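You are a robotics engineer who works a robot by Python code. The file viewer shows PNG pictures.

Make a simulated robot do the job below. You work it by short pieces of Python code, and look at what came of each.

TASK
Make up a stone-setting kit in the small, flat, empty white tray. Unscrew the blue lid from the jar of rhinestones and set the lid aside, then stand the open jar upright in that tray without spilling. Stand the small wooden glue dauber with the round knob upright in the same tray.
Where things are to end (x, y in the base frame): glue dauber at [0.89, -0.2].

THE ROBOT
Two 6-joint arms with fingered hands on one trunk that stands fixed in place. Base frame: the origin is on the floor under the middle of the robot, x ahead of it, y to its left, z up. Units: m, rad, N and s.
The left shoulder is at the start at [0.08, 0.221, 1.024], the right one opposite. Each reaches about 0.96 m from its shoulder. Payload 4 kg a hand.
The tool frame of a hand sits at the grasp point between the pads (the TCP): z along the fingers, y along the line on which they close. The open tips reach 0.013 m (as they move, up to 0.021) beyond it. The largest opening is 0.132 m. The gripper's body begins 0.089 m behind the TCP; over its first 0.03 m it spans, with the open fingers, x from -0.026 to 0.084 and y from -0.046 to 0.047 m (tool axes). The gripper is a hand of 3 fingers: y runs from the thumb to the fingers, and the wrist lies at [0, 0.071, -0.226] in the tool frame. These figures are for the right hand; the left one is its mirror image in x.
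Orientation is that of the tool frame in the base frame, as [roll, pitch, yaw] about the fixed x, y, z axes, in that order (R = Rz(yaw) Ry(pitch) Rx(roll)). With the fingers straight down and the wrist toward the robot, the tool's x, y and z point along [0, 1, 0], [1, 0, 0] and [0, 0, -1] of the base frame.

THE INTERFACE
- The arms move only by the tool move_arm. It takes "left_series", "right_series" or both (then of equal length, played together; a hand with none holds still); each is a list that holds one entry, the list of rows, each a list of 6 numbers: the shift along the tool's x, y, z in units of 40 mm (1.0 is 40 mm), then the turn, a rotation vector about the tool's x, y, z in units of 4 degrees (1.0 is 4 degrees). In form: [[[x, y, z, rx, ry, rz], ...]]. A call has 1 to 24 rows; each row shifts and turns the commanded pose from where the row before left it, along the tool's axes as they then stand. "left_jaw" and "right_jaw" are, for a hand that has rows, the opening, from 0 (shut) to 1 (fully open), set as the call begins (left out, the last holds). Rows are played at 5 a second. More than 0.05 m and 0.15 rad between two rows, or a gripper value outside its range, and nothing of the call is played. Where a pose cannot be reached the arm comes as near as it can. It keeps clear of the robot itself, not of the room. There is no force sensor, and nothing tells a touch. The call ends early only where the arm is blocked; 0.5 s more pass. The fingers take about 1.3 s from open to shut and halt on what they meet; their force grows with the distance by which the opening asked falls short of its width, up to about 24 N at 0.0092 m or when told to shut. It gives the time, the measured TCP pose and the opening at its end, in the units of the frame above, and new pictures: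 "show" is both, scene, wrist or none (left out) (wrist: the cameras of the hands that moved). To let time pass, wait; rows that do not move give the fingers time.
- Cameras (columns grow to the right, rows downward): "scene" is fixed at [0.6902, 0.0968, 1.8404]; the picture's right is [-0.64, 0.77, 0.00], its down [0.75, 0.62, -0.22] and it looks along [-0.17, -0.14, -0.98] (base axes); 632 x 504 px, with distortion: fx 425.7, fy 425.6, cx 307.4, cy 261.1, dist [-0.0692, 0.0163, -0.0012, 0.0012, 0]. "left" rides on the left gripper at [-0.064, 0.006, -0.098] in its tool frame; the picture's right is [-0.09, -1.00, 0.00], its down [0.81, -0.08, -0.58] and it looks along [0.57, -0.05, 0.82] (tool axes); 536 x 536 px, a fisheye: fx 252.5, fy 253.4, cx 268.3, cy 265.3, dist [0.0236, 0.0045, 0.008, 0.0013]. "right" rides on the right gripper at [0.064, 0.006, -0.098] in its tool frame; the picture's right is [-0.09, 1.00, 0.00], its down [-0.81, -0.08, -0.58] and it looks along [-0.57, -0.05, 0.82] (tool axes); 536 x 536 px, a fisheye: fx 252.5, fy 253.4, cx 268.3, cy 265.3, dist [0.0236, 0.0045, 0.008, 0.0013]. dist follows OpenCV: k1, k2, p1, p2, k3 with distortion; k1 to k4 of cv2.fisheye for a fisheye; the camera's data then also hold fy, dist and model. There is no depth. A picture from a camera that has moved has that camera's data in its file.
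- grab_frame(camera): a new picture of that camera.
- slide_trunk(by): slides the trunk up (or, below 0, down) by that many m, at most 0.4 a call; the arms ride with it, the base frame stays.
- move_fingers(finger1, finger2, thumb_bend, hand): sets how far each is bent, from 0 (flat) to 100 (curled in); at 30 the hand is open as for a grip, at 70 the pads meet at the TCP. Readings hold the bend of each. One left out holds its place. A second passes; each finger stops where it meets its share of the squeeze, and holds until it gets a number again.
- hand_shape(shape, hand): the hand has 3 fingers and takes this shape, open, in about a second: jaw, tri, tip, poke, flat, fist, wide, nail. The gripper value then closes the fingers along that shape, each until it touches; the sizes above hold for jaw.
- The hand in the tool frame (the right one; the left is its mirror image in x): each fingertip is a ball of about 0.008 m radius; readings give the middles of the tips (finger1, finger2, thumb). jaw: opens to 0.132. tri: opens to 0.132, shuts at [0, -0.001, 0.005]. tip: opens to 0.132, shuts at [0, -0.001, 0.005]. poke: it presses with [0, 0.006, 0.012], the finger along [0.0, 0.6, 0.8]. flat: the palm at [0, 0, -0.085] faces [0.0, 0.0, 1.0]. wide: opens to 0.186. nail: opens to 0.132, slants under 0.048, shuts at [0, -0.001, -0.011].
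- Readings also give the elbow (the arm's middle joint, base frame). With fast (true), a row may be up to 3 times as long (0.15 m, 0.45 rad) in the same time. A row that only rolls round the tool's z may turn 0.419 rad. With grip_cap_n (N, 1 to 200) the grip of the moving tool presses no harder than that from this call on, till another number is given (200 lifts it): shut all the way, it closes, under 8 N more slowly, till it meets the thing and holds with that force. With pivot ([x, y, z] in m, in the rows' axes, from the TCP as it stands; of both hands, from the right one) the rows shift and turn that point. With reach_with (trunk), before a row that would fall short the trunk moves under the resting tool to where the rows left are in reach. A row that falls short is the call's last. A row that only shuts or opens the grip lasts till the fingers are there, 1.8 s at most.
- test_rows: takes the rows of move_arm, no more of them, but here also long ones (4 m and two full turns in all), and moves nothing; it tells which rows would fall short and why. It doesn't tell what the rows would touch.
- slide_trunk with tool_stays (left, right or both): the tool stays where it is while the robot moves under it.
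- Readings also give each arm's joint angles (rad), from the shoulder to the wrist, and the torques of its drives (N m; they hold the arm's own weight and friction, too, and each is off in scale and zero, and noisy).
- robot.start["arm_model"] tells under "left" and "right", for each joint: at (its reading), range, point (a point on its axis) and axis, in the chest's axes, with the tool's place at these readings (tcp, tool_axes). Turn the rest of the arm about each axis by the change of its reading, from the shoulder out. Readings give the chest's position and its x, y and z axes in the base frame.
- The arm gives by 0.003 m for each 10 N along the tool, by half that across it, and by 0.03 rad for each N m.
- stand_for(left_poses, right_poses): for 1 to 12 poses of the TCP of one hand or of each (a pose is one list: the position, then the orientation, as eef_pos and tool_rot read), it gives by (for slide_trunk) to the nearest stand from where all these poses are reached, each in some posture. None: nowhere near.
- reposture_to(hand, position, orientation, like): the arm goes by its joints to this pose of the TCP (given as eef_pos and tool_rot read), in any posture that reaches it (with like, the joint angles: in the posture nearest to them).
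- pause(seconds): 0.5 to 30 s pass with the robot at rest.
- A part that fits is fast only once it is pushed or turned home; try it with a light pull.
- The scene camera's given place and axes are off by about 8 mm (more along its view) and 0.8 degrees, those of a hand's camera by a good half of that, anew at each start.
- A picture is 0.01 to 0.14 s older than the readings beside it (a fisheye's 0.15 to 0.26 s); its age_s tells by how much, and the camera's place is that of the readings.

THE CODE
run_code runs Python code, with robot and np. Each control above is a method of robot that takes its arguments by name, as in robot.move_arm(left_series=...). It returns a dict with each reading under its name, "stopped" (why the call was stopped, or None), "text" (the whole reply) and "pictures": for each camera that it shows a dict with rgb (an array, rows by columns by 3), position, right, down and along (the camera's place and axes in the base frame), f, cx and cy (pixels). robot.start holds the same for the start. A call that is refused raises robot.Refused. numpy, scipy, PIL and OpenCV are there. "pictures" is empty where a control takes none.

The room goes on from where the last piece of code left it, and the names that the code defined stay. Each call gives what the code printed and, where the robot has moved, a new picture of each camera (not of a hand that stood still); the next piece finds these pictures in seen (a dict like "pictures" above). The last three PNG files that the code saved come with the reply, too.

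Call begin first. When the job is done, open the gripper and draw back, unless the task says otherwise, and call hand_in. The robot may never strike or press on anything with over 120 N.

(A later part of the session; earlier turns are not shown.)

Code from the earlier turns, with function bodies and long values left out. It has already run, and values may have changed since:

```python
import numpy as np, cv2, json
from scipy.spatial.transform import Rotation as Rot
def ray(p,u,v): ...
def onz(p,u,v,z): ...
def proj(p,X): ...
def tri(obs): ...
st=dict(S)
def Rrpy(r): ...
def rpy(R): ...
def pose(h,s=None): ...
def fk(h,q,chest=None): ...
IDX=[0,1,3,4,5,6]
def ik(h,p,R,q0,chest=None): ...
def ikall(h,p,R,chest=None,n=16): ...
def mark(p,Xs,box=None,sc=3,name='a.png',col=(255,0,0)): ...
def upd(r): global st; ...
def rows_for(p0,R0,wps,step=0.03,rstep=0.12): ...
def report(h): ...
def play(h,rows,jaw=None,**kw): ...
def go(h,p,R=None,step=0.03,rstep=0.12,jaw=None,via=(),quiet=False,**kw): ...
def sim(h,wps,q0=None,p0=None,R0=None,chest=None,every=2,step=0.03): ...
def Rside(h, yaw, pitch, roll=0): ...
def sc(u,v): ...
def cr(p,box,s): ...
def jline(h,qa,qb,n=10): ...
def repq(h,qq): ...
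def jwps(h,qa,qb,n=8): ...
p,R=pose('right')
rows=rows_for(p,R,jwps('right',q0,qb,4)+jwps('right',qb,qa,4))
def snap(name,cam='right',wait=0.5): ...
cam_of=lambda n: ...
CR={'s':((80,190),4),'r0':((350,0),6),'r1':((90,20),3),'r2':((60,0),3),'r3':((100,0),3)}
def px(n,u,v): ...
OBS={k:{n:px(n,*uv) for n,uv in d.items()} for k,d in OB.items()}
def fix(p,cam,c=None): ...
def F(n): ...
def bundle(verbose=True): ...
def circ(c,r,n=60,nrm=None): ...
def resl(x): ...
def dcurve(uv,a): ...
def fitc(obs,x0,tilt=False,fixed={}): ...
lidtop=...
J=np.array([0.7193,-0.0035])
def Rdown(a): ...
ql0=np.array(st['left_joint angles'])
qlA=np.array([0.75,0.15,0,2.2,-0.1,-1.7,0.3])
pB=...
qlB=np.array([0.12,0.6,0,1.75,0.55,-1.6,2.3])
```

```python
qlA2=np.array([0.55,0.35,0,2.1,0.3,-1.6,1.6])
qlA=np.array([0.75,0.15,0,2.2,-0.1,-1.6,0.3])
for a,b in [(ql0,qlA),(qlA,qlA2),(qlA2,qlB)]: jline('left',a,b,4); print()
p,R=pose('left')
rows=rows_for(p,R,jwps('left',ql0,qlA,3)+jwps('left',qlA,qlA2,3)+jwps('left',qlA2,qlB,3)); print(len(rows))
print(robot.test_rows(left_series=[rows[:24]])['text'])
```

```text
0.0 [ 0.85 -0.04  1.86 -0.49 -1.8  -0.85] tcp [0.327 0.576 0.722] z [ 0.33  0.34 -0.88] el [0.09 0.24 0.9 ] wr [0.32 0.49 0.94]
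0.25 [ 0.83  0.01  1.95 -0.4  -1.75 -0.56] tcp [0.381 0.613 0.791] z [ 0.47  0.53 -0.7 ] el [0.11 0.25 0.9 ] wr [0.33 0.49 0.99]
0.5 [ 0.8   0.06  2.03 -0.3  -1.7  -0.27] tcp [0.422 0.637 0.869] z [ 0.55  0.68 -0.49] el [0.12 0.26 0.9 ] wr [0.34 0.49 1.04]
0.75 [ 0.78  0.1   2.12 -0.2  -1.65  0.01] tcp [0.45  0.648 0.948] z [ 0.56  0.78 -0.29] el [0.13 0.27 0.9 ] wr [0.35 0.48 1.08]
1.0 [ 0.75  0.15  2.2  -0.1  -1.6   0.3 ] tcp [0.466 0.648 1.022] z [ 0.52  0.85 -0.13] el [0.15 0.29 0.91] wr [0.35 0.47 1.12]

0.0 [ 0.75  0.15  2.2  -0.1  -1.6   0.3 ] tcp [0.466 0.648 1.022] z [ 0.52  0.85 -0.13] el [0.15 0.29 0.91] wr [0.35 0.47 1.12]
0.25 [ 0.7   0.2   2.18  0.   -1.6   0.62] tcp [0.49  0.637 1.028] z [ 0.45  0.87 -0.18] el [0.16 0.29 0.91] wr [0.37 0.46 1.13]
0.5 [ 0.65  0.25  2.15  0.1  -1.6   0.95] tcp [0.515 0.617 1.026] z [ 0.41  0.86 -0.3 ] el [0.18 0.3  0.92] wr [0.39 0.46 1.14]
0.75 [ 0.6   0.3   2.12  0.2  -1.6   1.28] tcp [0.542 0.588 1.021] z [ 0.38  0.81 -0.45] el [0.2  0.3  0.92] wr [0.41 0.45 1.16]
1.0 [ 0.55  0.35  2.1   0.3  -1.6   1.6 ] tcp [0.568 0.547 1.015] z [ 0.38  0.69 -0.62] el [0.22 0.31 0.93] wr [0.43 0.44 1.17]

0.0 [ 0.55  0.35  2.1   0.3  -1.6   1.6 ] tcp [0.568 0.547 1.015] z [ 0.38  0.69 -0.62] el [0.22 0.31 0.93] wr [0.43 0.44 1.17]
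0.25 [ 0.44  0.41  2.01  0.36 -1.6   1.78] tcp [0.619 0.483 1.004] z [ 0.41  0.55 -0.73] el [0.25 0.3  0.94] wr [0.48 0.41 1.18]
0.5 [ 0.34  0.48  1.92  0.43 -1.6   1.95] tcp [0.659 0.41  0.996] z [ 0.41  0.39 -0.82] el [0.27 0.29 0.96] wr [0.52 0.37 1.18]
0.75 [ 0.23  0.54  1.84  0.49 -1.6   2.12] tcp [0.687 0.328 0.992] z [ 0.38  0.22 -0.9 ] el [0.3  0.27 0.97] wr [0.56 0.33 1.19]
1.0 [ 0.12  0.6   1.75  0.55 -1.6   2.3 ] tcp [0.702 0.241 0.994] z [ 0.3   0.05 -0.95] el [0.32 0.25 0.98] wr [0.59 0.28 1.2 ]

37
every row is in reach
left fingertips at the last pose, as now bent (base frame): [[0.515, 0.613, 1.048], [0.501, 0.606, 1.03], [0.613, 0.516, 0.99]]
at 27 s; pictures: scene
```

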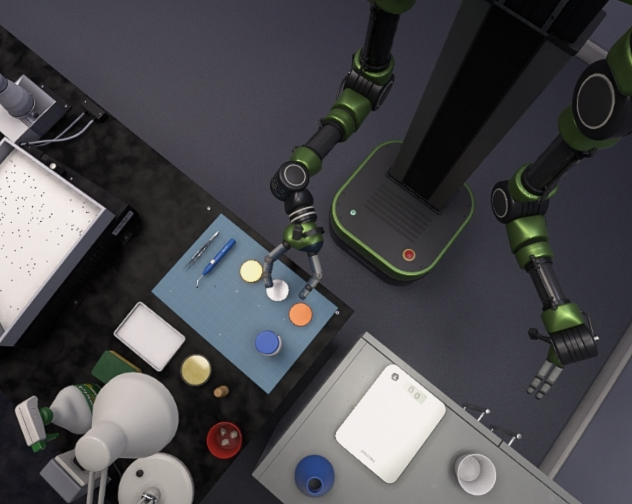

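```python
upd(robot.slide_trunk(by=0.05))
upd(robot.move_arm(left_series=[[[0]*6]*4],left_jaw=0.6))
ql0=np.array(st['left_joint angles']); p,R=pose('left')
rows=rows_for(p,R,jwps('left',ql0,qlA,3)+jwps('left',qlA,qlA2,3)+jwps('left',qlA2,qlB,3))
play('left',rows); report('left'); report('right')
snap('l1','left')
```

```text
left p [0.703  0.2393 1.0435] rpy [-2.98   0.27  -2.408] gap 0.08 q [ 0.117  0.595  0.     1.761  0.546 -1.602  2.3  ] elbow [0.3197 0.249  1.0357] chest 1.3236
right p [ 0.6001 -0.0488  0.9514] rpy [-3.127 -1.396  0.338] gap 0.0609 q [-0.086 -0.117  0.     1.925  1.267 -1.033  0.473] elbow [ 0.0741 -0.2208  0.9482] chest 1.3236
at 40 s; pictures: scene, right, left
```

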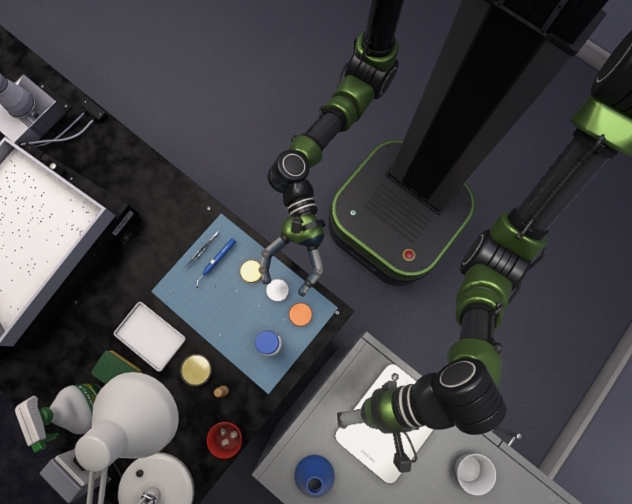

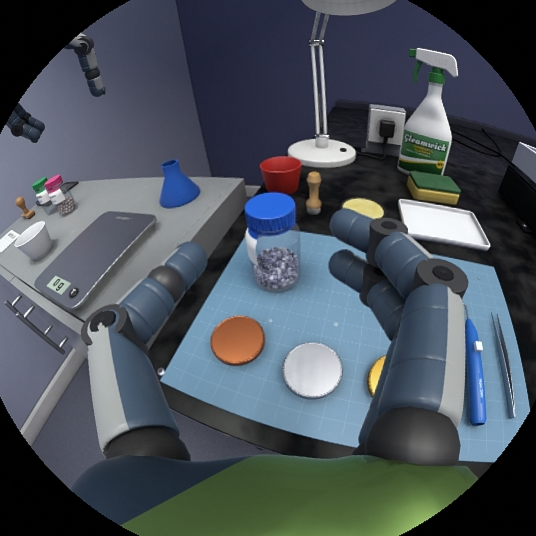

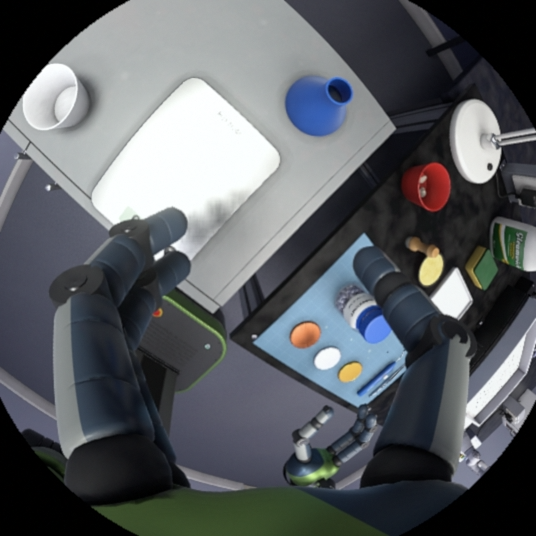

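```python
def goto(h,p,R,tol=0.0008,n=3,**kw):
    r=go(h,p,R,quiet=True,**kw); kw.pop('via',None)
    for i in range(n):
        p1,R1=pose(h)
        if r['stopped'] or (np.linalg.norm(p1-p)<tol and Rot.from_matrix(R1.T@R).magnitude()<0.006): break
        r=go(h,p,R,quiet=True,**kw)
    report(h); p1,R1=pose(h); print('  err',p1-np.array(p),np.degrees(Rot.from_matrix(R1@R.T).as_rotvec()))
    return r
Rg=Rside('right',20,10); dirg=np.array([np.cos(np.radians(20)),np.sin(np.radians(20)),0])
pg=np.array([*J,0.843])-0.003*dirg
sim('right',[(pg-0.08*dirg,Rg),(pg,Rg)])
goto('right',pg-0.08*dirg,Rg,jaw=0.8); snap('r5')
sim('left',[([0.70,0.06,0.99],Rdown(120))])
go('left',[0.70,0.06,0.99],Rdown(120),jaw=1.0); snap('l2','left')
```

```text
0 [ 0.61  -0.044  0.924] q [-0.1  -0.1   1.82  1.31 -1.    0.39] el [ 0.08 -0.22  0.95] wr [ 0.43 -0.19  0.96] 
2 [ 0.631 -0.036  0.87 ] q [-0.12 -0.03  1.6   1.41 -0.95  0.21] el [ 0.11 -0.22  0.95] wr [ 0.45 -0.18  0.91] 
4 [ 0.666 -0.023  0.843] q [-0.14  0.08  1.4   1.48 -0.91  0.09] el [ 0.15 -0.21  0.95] wr [ 0.48 -0.17  0.88] 
6 [ 0.716 -0.005  0.843] q [-0.16  0.23  1.2   1.51 -0.88  0.04] el [ 0.2  -0.2   0.97] wr [ 0.53 -0.15  0.88] 
right p [ 0.6412 -0.0319  0.8429] rpy [ 3.135 -1.393  0.351] gap 0.1044 q [-0.124  0.002  0.     1.491  1.461 -0.923  0.115] elbow [ 0.1193 -0.2188  0.9495] chest 1.3236
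  err [-0.0001 -0.     -0.0001] [-0.1263  0.1529 -0.2611]
0 [0.703 0.214 1.036] q [ 0.07  0.61  1.72  0.53 -1.61  2.32] el [0.33 0.24 1.04] wr [0.6  0.26 1.24] 
2 [0.702 0.163 1.021] q [-0.01  0.64  1.64  0.52 -1.63  2.36] el [0.34 0.22 1.04] wr [0.62 0.21 1.24] 
4 [0.701 0.111 1.005] q [-0.09  0.68  1.53  0.51 -1.63  2.4 ] el [0.35 0.2  1.06] wr [0.64 0.17 1.23] 
6 [0.7  0.06 0.99] q [-0.17  0.73  1.38  0.52 -1.62  2.42] el [0.36 0.17 1.07] wr [0.66 0.12 1.22] 
left p [0.6959 0.0591 0.9897] rpy [ 3.141 -0.003 -2.614] gap 0.1308 q [-0.171  0.726  0.     1.401  0.515 -1.623  2.433] elbow [0.3528 0.1735 1.0681] chest 1.3236
  err [-0.0041 -0.0009 -0.0003] [-0.0569  0.1657  0.2288]
at 46 s; pictures: scene, right, left
```

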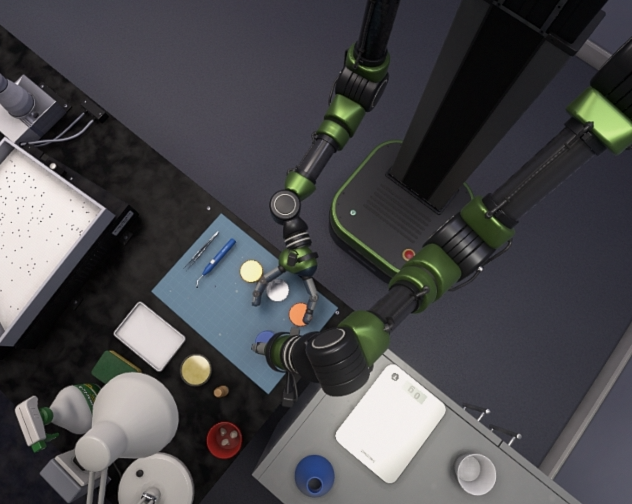

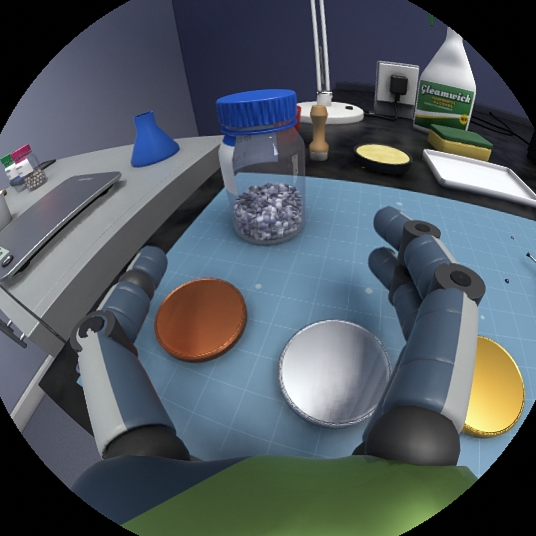

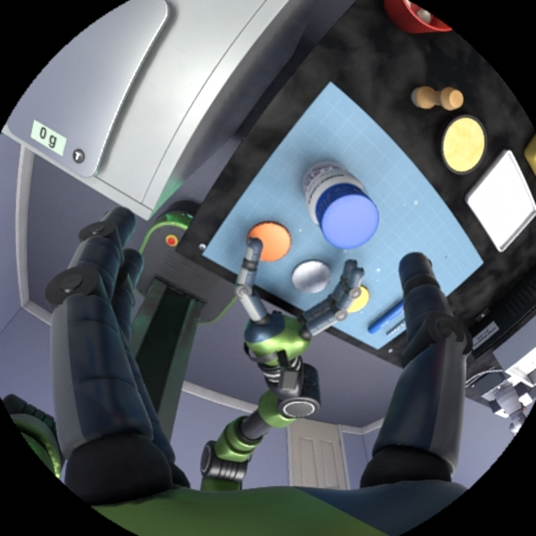

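```python
CR['l2']=((190,60),4); CR['r5']=((190,70),5)
mark(F('l2'),None,(190,60,500,300),4,'a.png')
mark(F('r5'),None,(190,70,400,310),5,'b.png')
mark(F('l1'),None,(310,260,410,360),8,'c.png')
```

```text
at 46 s; pictures: a.png, b.png, c.png
```

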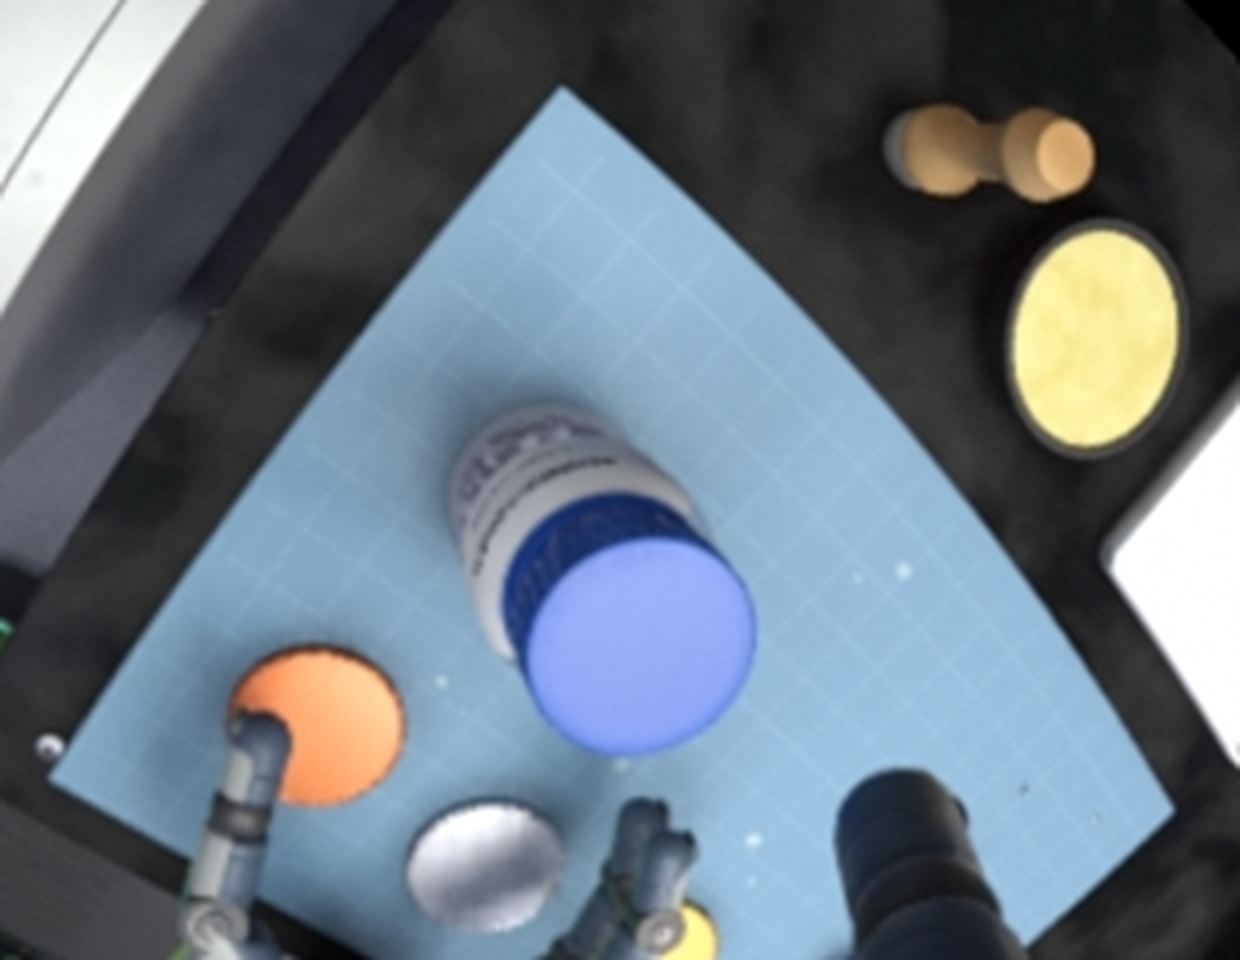

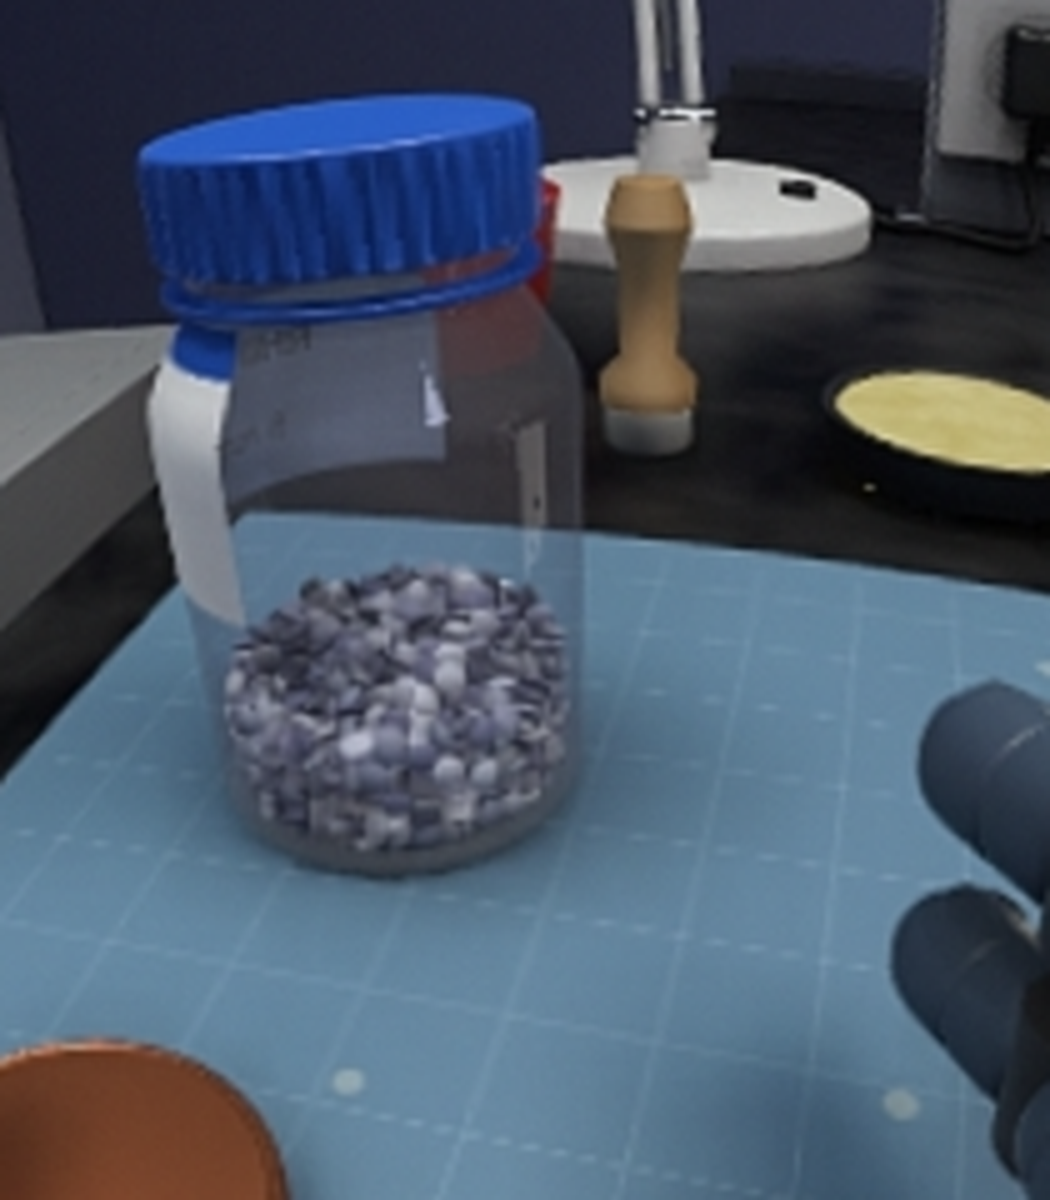

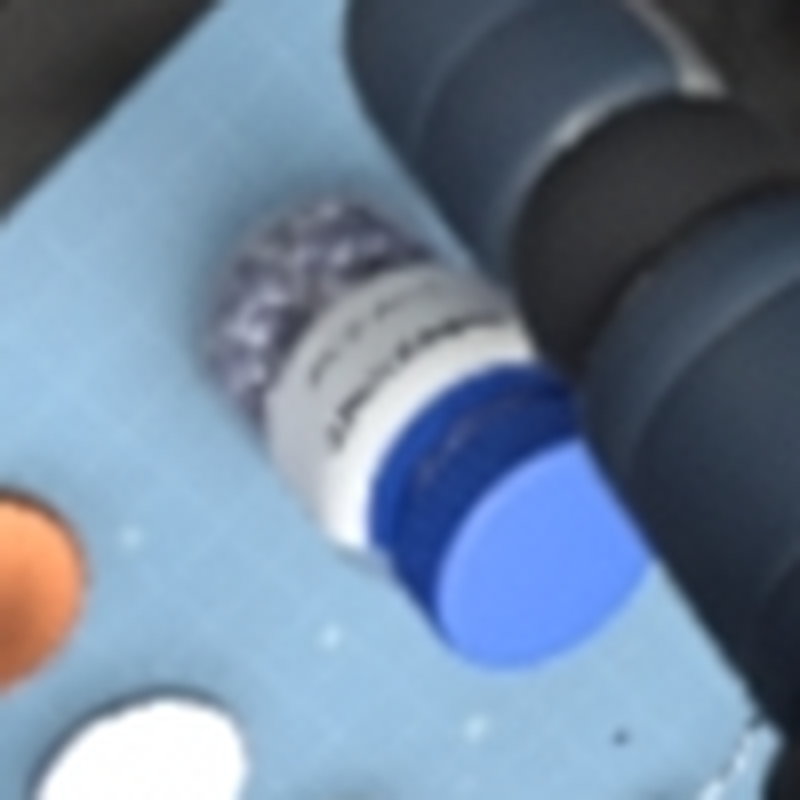

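```python
CR['l1']=((310,260),8)
def add(n,d):
    for k,uv in d.items(): OBS.setdefault(k,{})[n]=px(n,*uv)
add('l2',{'matC':(562,85),'matB':(47,778),'matD':(1175,810),'s1':(903,570),'s4':(441,682),'s2':(753,840),'s5':(751,882),'s3':(621,764),'knob':(1064,156),'lid':(640,645),'dish':(1096,338)})
add('l1',{'s4':(131,535),'s3':(331,636),'s2':(476,728),'dark':(620,737)})
add('r4',{'s1':(1025,682),'s4':(480,1005),'s3':(862,1024),'lampbtn':(872,200),'knob':(722,259),'dish':(987,455),'lid':(476,334)})
add('r5',{'s4':(348,1082),'s3':(900,1104),'lampbtn':(797,187),'knob':(650,178),'matC':(238,512)})
PT=bundle()
lidtop['l2']=[(528,670),(560,730),(630,755),(710,718),(754,630),(720,560),(650,537),(570,570)]
lidtop['r5']=[(139,155),(200,163),(300,161),(420,145),(500,125),(534,106),(440,95),(330,101),(220,121)]
L=fitc(lidtop,[0.719,-0.002,0.902,0.026])
fitc({'r5':[(165,272),(220,282),(300,282),(400,270),(480,252)]},[*L[:2],0.885,L[3]],fixed={0:L[0],1:L[1],3:L[3]})
X=np.vstack([circ([L[0],L[1],z],r,40) for z,r in [(L[2],L[3]),(0.888,L[3]),(0.866,0.030),(0.81,0.030)]])
mark(F('r5'),X,(190,70,340,270),6,'a.png')
```

```text
{'scene': array([-0.0033, -0.002 ,  0.0105,  0.0048, -0.0052,  0.0045]), 'right': array([ 0.0007, -0.0004,  0.0015, -0.0005,  0.0051,  0.0003]), 'left': array([ 0.0004, -0.0025,  0.0012,  0.0049,  0.0018, -0.0056])} zmat 0.8003528690414948 rms 0.574878212559708
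matC [0.8138 0.0672 0.8003] {'s': [0.4, -0.1], 'r0': [-0.2, -0.1], 'r3': [0.4, -0.1], 'l2': [-0.8, -0.1], 'r5': [0.8, -0.4]}
matD [ 0.8143 -0.3156  0.8003] {'s': [-0.4, 0.2], 'r1': [-0.5, -0.3], 'r2': [0.2, 0.2], 'l2': [-0.3, 0.2]}
matB [0.5524 0.0662 0.8004] {'s': [-0.2, 0.1], 'r0': [-0.1, -0.4], 'r3': [-0.3, 0.2], 'l2': [0.7, -0.0]}
matA [ 0.5521 -0.3151  0.8003] {'s': [-0.0, -0.1], 'r1': [-0.0, -0.0]}
s1 [ 0.7828 -0.1129  0.8005] {'s': [-0.0, -0.0], 'r0': [0.1, 0.1], 'r1': [0.3, -0.2], 'r2': [-0.0, -0.1], 'r3': [0.4, -0.2], 'l2': [-0.0, -0.1], 'r4': [-0.7, 0.8]}
s2 [ 0.678  -0.1509  0.8004] {'s': [0.1, 0.0], 'r0': [0.0, 0.2], 'r1': [-0.0, -0.0], 'r2': [0.0, 0.3], 'r3': [0.2, -0.3], 'l2': [-0.3, -0.2], 'l1': [0.0, -0.1]}
s3 [ 0.6701 -0.0864  0.8003] {'s': [-0.0, -0.3], 'r0': [0.1, 0.3], 'r1': [0.0, -0.0], 'r2': [0.2, 0.4], 'r3': [0.7, -0.3], 'l2': [-0.0, -0.1], 'l1': [0.0, 0.1], 'r4': [-0.8, 0.9], 'r5': [-0.1, -0.8]}
s4 [ 0.6569 -0.0176  0.8003] {'s': [-0.1, -0.3], 'r0': [0.1, -0.1], 'r1': [0.2, 0.3], 'r3': [0.7, -0.1], 'l2': [-0.0, -0.1], 'l1': [0.1, 0.1], 'r4': [-0.8, 1.1], 'r5': [0.0, -0.8]}
s5 [ 0.6649 -0.1662  0.8003] {'s': [0.2, 0.1], 'r1': [-0.3, -0.0], 'r2': [0.0, 0.2], 'r3': [0.6, -0.3], 'l2': [-0.1, -0.2]}
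dark [ 0.7032 -0.1993  0.8008] {'s': [0.1, 0.5], 'r1': [-0.0, -0.0], 'r2': [0.1, 0.2], 'l1': [0.2, 0.2]}
lampbtn [ 1.1301 -0.0437  0.8218] {'s': [-0.2, -0.2], 'r1': [-0.1, -0.0], 'r2': [0.1, 0.1], 'r3': [-0.0, -0.4], 'r4': [-0.6, -0.0], 'r5': [0.1, 0.2]}
penbtn [ 0.6609 -0.2399  0.8219] {'s': [0.5, 0.2], 'r1': [-0.0, 0.1], 'r2': [0.2, -0.1]}
knob [ 0.8748 -0.0194  0.8672] {'s': [-0.1, -0.7], 'r1': [-0.2, -0.6], 'r2': [-0.3, -0.4], 'r3': [0.7, 0.1], 'l2': [0.2, -0.1], 'r4': [-0.5, 0.6], 'r5': [-0.1, 0.2]}
lid [ 0.7215 -0.0038  0.9012] {'s': [-0.3, 0.2], 'r0': [0.3, -0.1], 'r3': [0.5, -0.4], 'l2': [0.2, 0.2], 'r4': [-1.3, 0.8]}
trayNR [ 0.8498 -0.3161  0.8091] {'s': [-0.2, -0.2], 'r1': [-0.4, -0.3], 'r2': [0.1, 0.3]}
trayNL [ 0.8437 -0.1685  0.8063] {'s': [0.3, 0.6], 'r1': [-0.1, -0.1], 'r2': [0.0, 0.5], 'r3': [0.6, -0.4]}
trayFL [ 0.9376 -0.1638  0.8115] {'s': [0.2, 0.1], 'r1': [0.0, 0.0], 'r2': [0.2, 0.4], 'r3': [0.0, -0.8]}
trayFR [ 0.9457 -0.3121  0.8105] {'s': [-0.2, -0.1], 'r1': [-0.9, -0.2], 'r2': [0.2, 0.2]}
dish [ 0.8803 -0.0996  0.8119] {'s': [0.1, 0.0], 'r0': [0.1, 0.5], 'r1': [-0.2, -0.3], 'r2': [-0.0, -0.2], 'r3': [0.2, -0.1], 'l2': [0.1, 0.1], 'r4': [-0.7, 1.1]}
orange [0.6228 0.0065 0.8052] {'s': [0.0, -0.0], 'r0': [0.1, -0.1], 'r3': [0.1, 0.0]}
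[ 0.7212 -0.0041  0.902   0.0244] [0.8 0.4 0.3 0.6 0.8 0.7 1.  1.  0.8 0.2 0.7 0.5 0.1 1.1 0.6 0.3 0.1 0.1 0.1 0.4 1.1 0.5 0.6 0.2 0.6 0.6 0.1 0.4 0.5 0.8 0.9 0.8 1.7 1.2 0.2 0.2 0.2 0.3 0.1]
[ 0.7212 -0.0041  0.8873  0.0244] [0.6 0.2 0.3 0.1 0.7]
at 46 s; pictures: a.png
```

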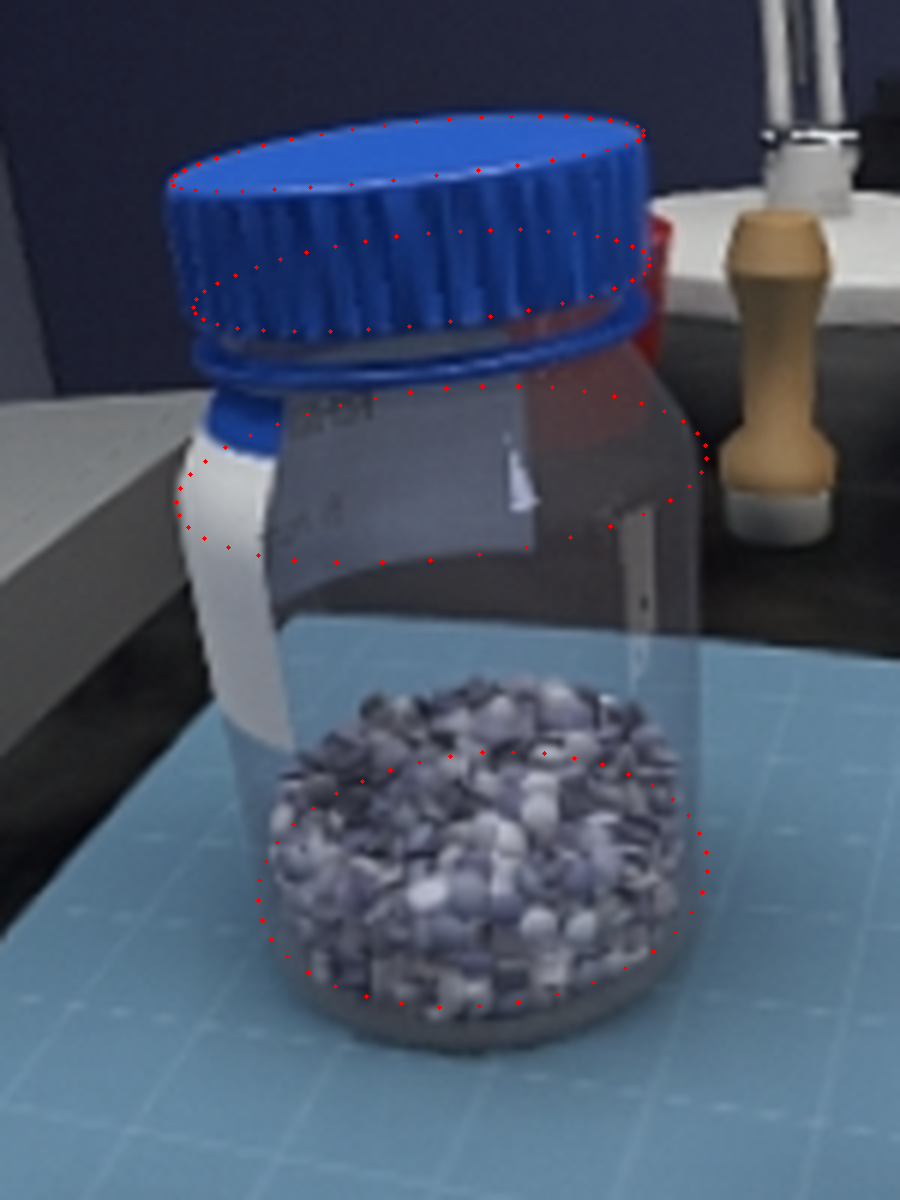

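```python
J=np.array([0.7212,-0.004])
pg=np.array([*J,0.843])-0.003*dirg+0.001*Rg[:,1]
goto('right',pg,Rg,step=0.015); snap('r6'); snap('l3','left',0)
def tipsw(h): p,R=pose(h); return np.array([p+R@np.array(t) for t in st[h+'_fingertips']])
print(tipsw('right'))
X=np.vstack([tipsw('right')]+[circ([*J,z],r,40) for z,r in [(0.902,0.0245),(0.843,0.0295)]])
mark(F('r6'),X,(80,0,500,380),3,'a.png'); mark(F('l3'),X,(260,130,420,300),6,'b.png')
```

```text
right p [ 0.7191 -0.0052  0.8437] rpy [-3.139 -1.392  0.34 ] gap 0.1044 q [-0.164  0.23   0.     1.211  1.501 -0.878  0.058] elbow [ 0.2008 -0.2014  0.9676] chest 1.3233
  err [0.0004 0.0008 0.0007] [-0.0579  0.2387 -0.3732]
[[ 0.7457 -0.0599  0.8541]
 [ 0.742  -0.0614  0.8308]
 [ 0.7014  0.0549  0.8423]]
at 51 s; pictures: scene, right, a.png, b.png
```

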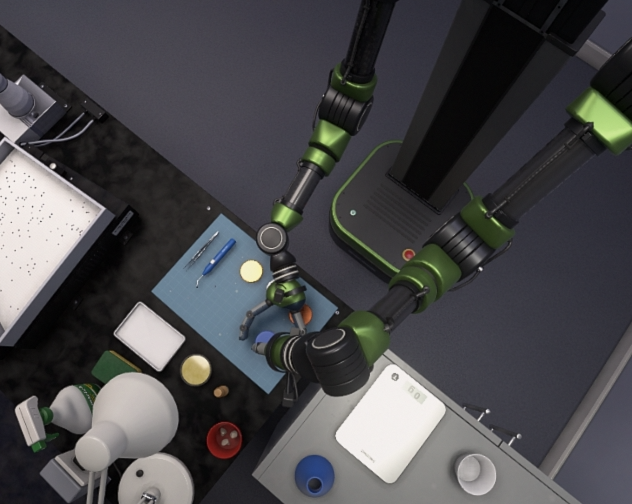

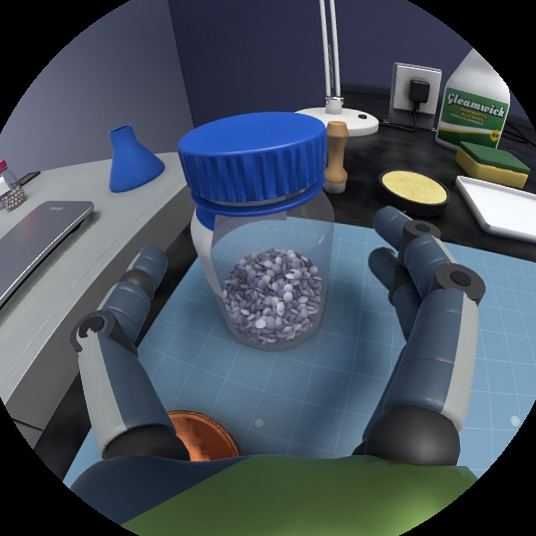

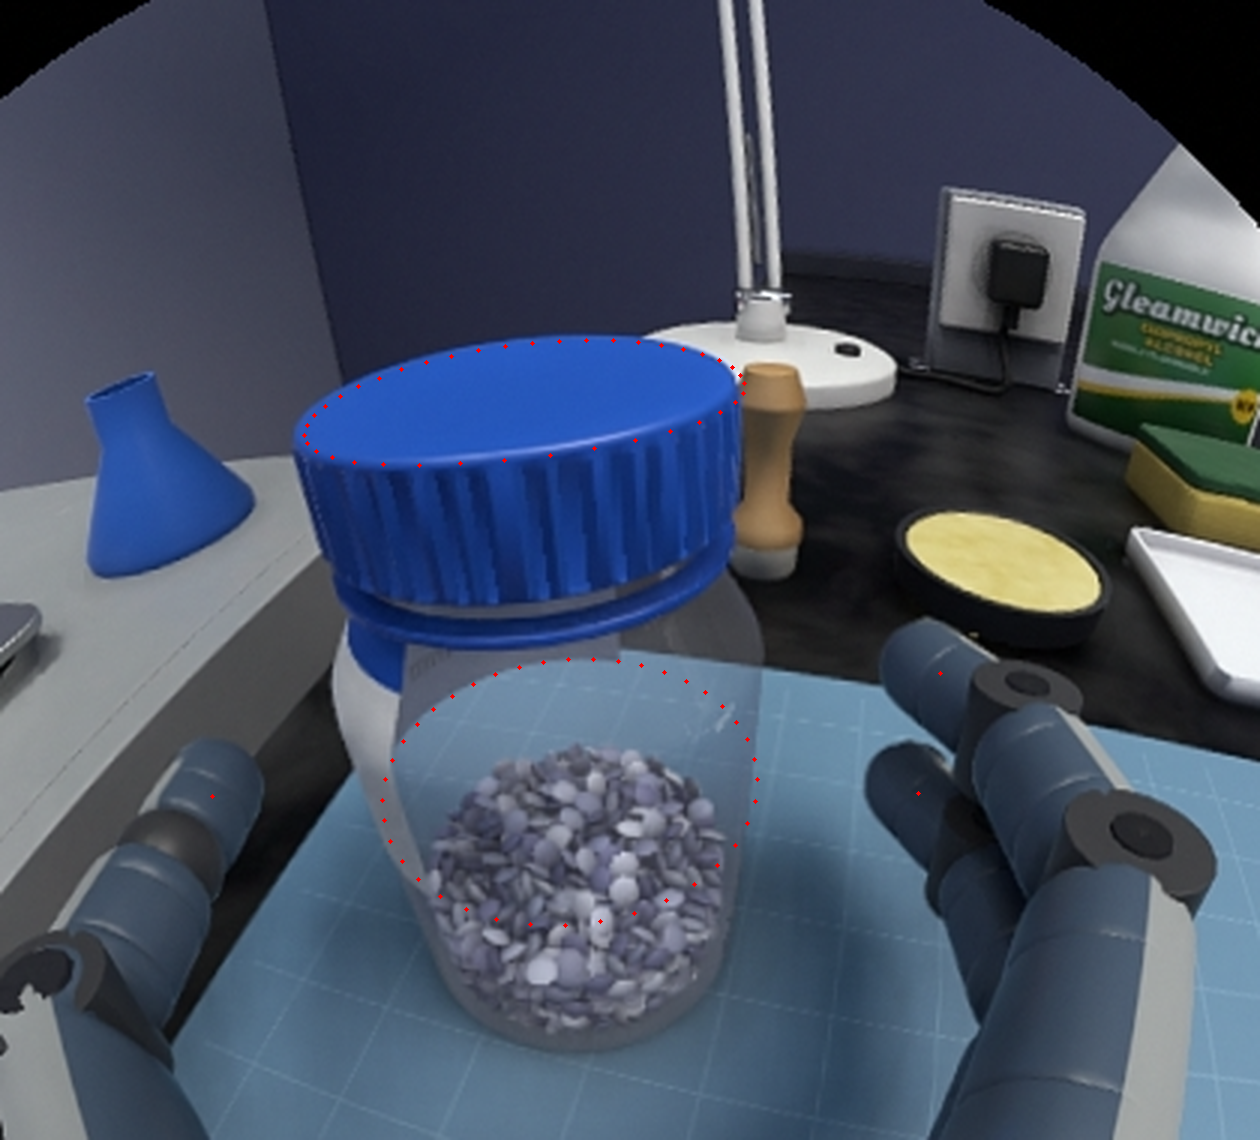

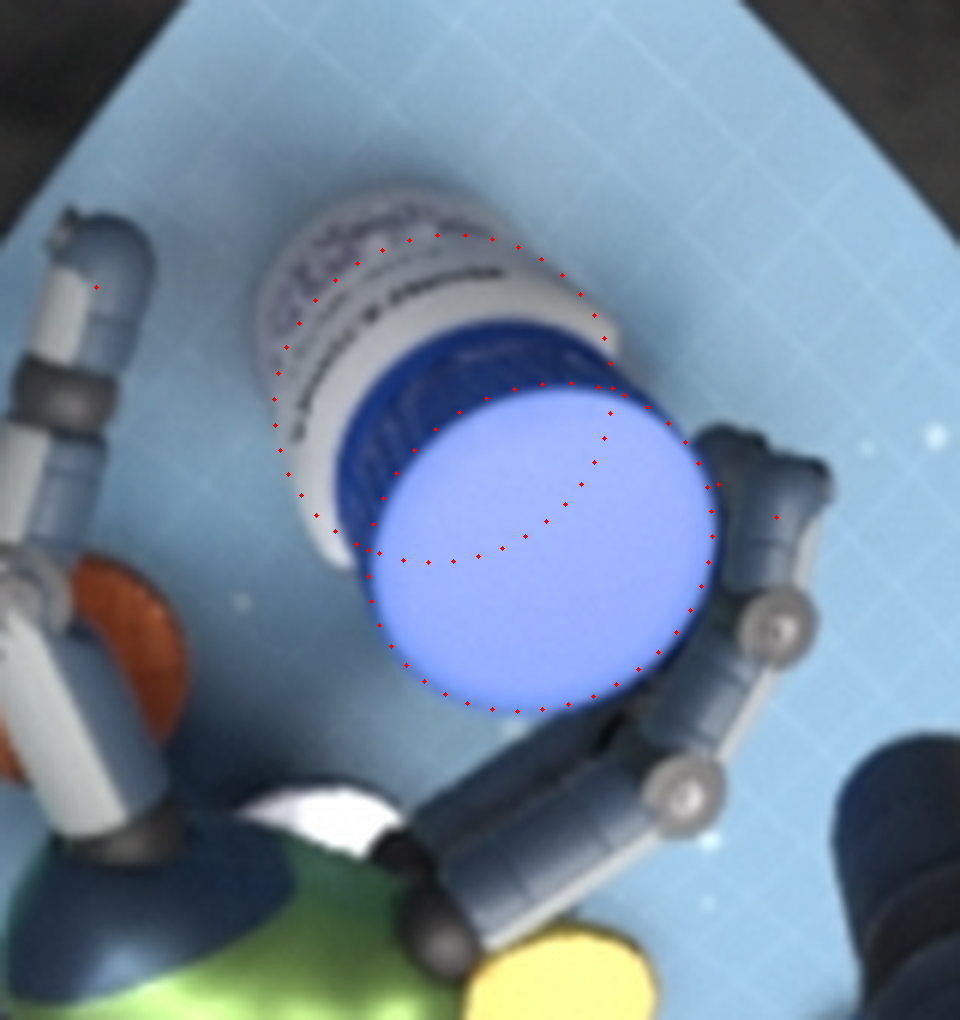

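```python
Z=[0]*6
def grip(h,jaw,cap=None,n=3):
    a={h+'_series':[[Z]*n],h+'_jaw':jaw}
    if cap: a['grip_cap_n']=cap
    r=upd(robot.move_arm(**a)); print(h,'gap',st[h+'_finger_gap'],'tips',st[h+'_fingertips'],'bend',st[h+'_bend'],'p',st[h+'_eef_pos']); return r
grip('right',0.53)
grip('right',0.0,6,6)
grip('right',0.0,200,4)
snap('r7'); snap('l4','left',0)
X=np.vstack([tipsw('right')]+[circ([*J,z],r,40) for z,r in [(0.902,0.0245),(0.843,0.0295)]])
mark(F('r7'),X,(80,0,500,380),3,'a.png'); mark(F('l4'),X,(260,130,420,300),6,'b.png')
```

```text
right gap 0.0689 tips [[0.0112, 0.0422, 0.0047], [-0.0119, 0.0425, 0.0052], [0.0001, -0.0443, 0.0042]] bend [49.0, 49.0, 49.0] p [0.719, -0.0053, 0.8434]
right gap 0.0524 tips [[0.0119, 0.0331, 0.0054], [-0.0118, 0.0343, 0.0052], [0.0005, -0.0345, 0.0037]] bend [55.0, 54.0, 54.0] p [0.7191, -0.0051, 0.8434]
right gap 0.0505 tips [[0.0119, 0.0331, 0.0054], [-0.0118, 0.0343, 0.0052], [0.0004, -0.0331, 0.0026]] bend [55.0, 55.0, 54.0] p [0.7191, -0.0051, 0.8434]
at 56 s; pictures: scene, right, a.png, b.png
```

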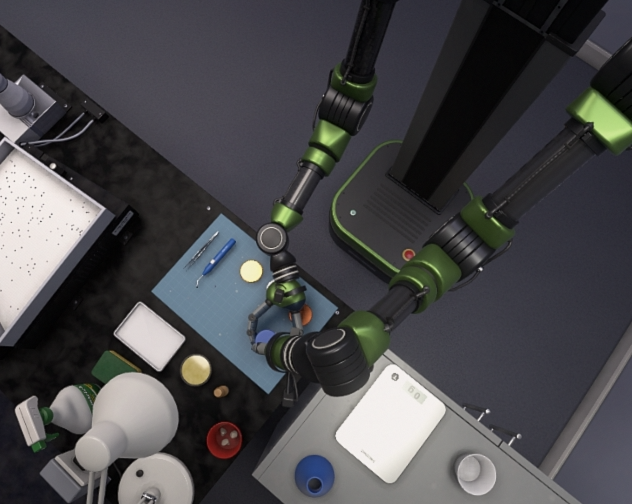

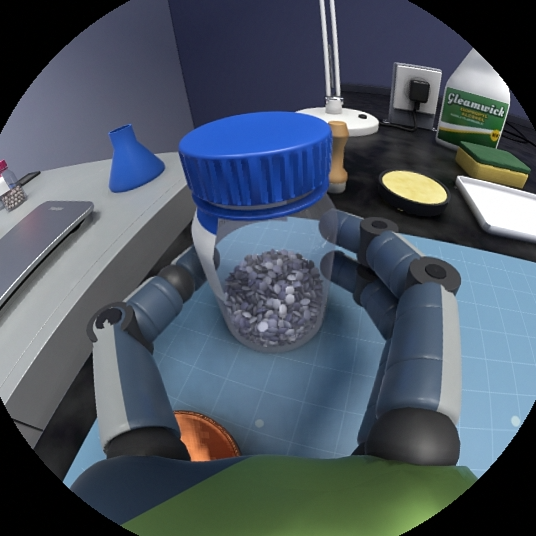

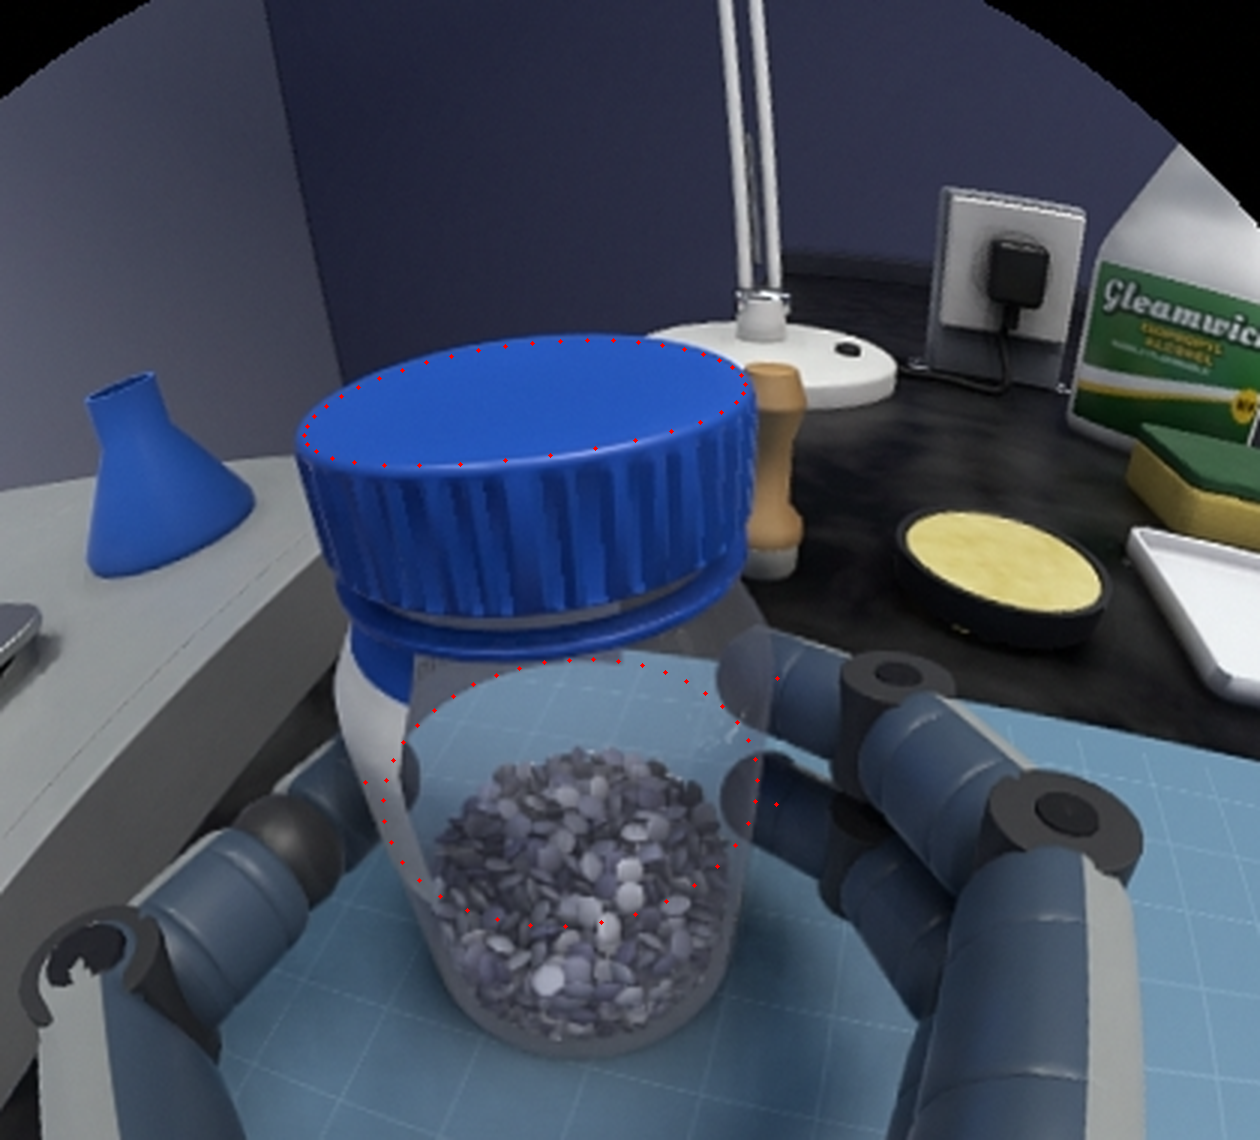

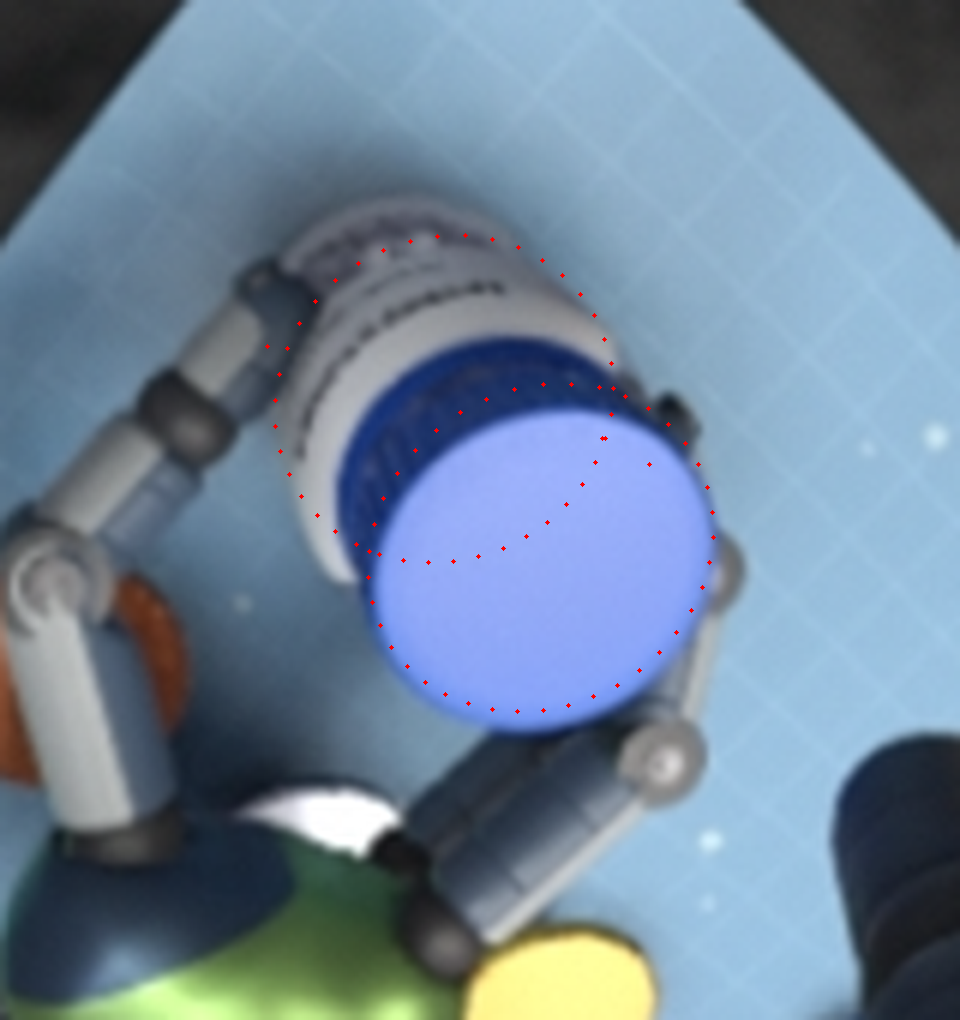

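```python
CR['l4']=((260,130),6); CR['r7']=((80,0),3)
L=fitc({'l4':[(377,590),(400,670),(470,720),(540,730),(640,690),(705,600),(715,540),(680,450),(580,409),(480,428),(410,495)],'r7':[(298,440),(340,460),(420,468),(520,463),(640,444),(720,417),(753,388),(720,352),(620,335),(500,342),(380,375)]},[0.719,-0.004,0.902,0.0245])
J=L[:2].copy()
q=sim('left',[([*J,0.95],Rdown(100)),([*J,0.935],Rdown(70)),([*J,0.90],Rdown(70)),([*J,0.90],Rdown(148))])
```

```text
[ 0.719  -0.0055  0.9029  0.0245] [1.8 1.1 0.7 0.1 0.4 0.5 0.8 1.  0.4 0.7 2.  1.5 0.1 0.7 1.1 0.8 0.4 1.3 0.6 0.9 0.8 0. ]
0 [0.704 0.038 0.976] q [-0.19  0.76  1.3   0.56 -1.6   2.33] el [0.36 0.16 1.08] wr [0.68 0.1  1.2 ] 
2 [ 0.719 -0.006  0.95 ] q [-0.24  0.85  1.04  0.63 -1.56  2.09] el [0.38 0.15 1.11] wr [0.71 0.06 1.18] 
4 [ 0.719 -0.006  0.944] q [-0.24  0.9   0.92  0.68 -1.64  1.89] el [0.39 0.15 1.12] wr [0.72 0.07 1.17] 
6 [ 0.719 -0.006  0.938] q [-0.24  0.96  0.79  0.71 -1.71  1.68] el [0.4  0.14 1.14] wr [0.74 0.06 1.16] 
8 [ 0.719 -0.006  0.918] q [-0.24  1.    0.65  0.7  -1.71  1.54] el [0.41 0.14 1.15] wr [0.74 0.06 1.14] 
10 [ 0.719 -0.006  0.9  ] q [-0.24  0.96  0.69  0.7  -1.63  1.62] el [0.4  0.14 1.14] wr [0.74 0.06 1.13] 
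12 [ 0.719 -0.006  0.9  ] q [-0.24  0.88  0.84  0.68 -1.54  1.84] el [0.39 0.15 1.11] wr [0.72 0.07 1.13] 
14 [ 0.719 -0.006  0.9  ] q [-0.25  0.81  0.96  0.62 -1.44  2.06] el [0.37 0.15 1.09] wr [0.7  0.06 1.13] 
16 [ 0.719 -0.006  0.9  ] q [-0.26  0.76  1.05  0.53 -1.35  2.28] el [0.36 0.15 1.08] wr [0.69 0.06 1.13] 
18 [ 0.719 -0.006  0.9  ] q [-0.28  0.73  1.12  0.4  -1.27  2.52] el [0.35 0.14 1.07] wr [0.67 0.05 1.13] 
20 [ 0.719 -0.006  0.9  ] q [-0.3   0.7   1.16  0.25 -1.21  2.76] el [0.34 0.14 1.06] wr [0.66 0.04 1.13] 
21 [ 0.719 -0.006  0.9  ] q [-0.32  0.7   1.18  0.17 -1.2   2.89] el [0.34 0.14 1.06] wr [0.66 0.03 1.13]
at 56 s; pictures: none, as the robot has not moved
```

```python
def lidpose(a,z,off=0.0012): R=Rdown(a); return np.array([*J,z])+off*R[:,1],R
grip('left',0.6)
go('left',*lidpose(100,0.955))
goto('left',*lidpose(65,0.93))
snap('l5','left'); snap('r8','right',0)
X=np.vstack([tipsw('left'),circ([*J,0.9025],0.0245,40)])
mark(F('l5'),X,(110,110,450,400),3,'a.png'); mark(F('r8'),X,(100,0,420,260),4,'b.png')
```

```text
left gap 0.0805 tips [[-0.0124, 0.0487, 0.0052], [0.0124, 0.0474, 0.0053], [0.0008, -0.0492, 0.0036]] bend [46.0, 46.0, 45.0] p [0.6959, 0.0593, 0.9893]
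left p [ 0.7194 -0.0052  0.9577] rpy [-3.139 -0.001 -2.97 ] gap 0.0806 q [-0.244  0.855  0.     1.056  0.632 -1.58   2.1  ] elbow [0.3786 0.1446 1.1056] chest 1.3233
  err [ 0.0007 -0.0009  0.0027] [-0.1562  0.0309 -0.1684]
left p [ 0.7202 -0.0032  0.9303] rpy [ 3.141 -0.001  2.704] gap 0.0806 q [-0.236  1.023  0.     0.654  0.698 -1.777  1.48 ] elbow [0.4095 0.1409 1.1611] chest 1.3226
  err [0.0007 0.0012 0.0003] [ 0.055   0.0375 -0.0722]
at 63 s; pictures: scene, left, a.png, b.png
```

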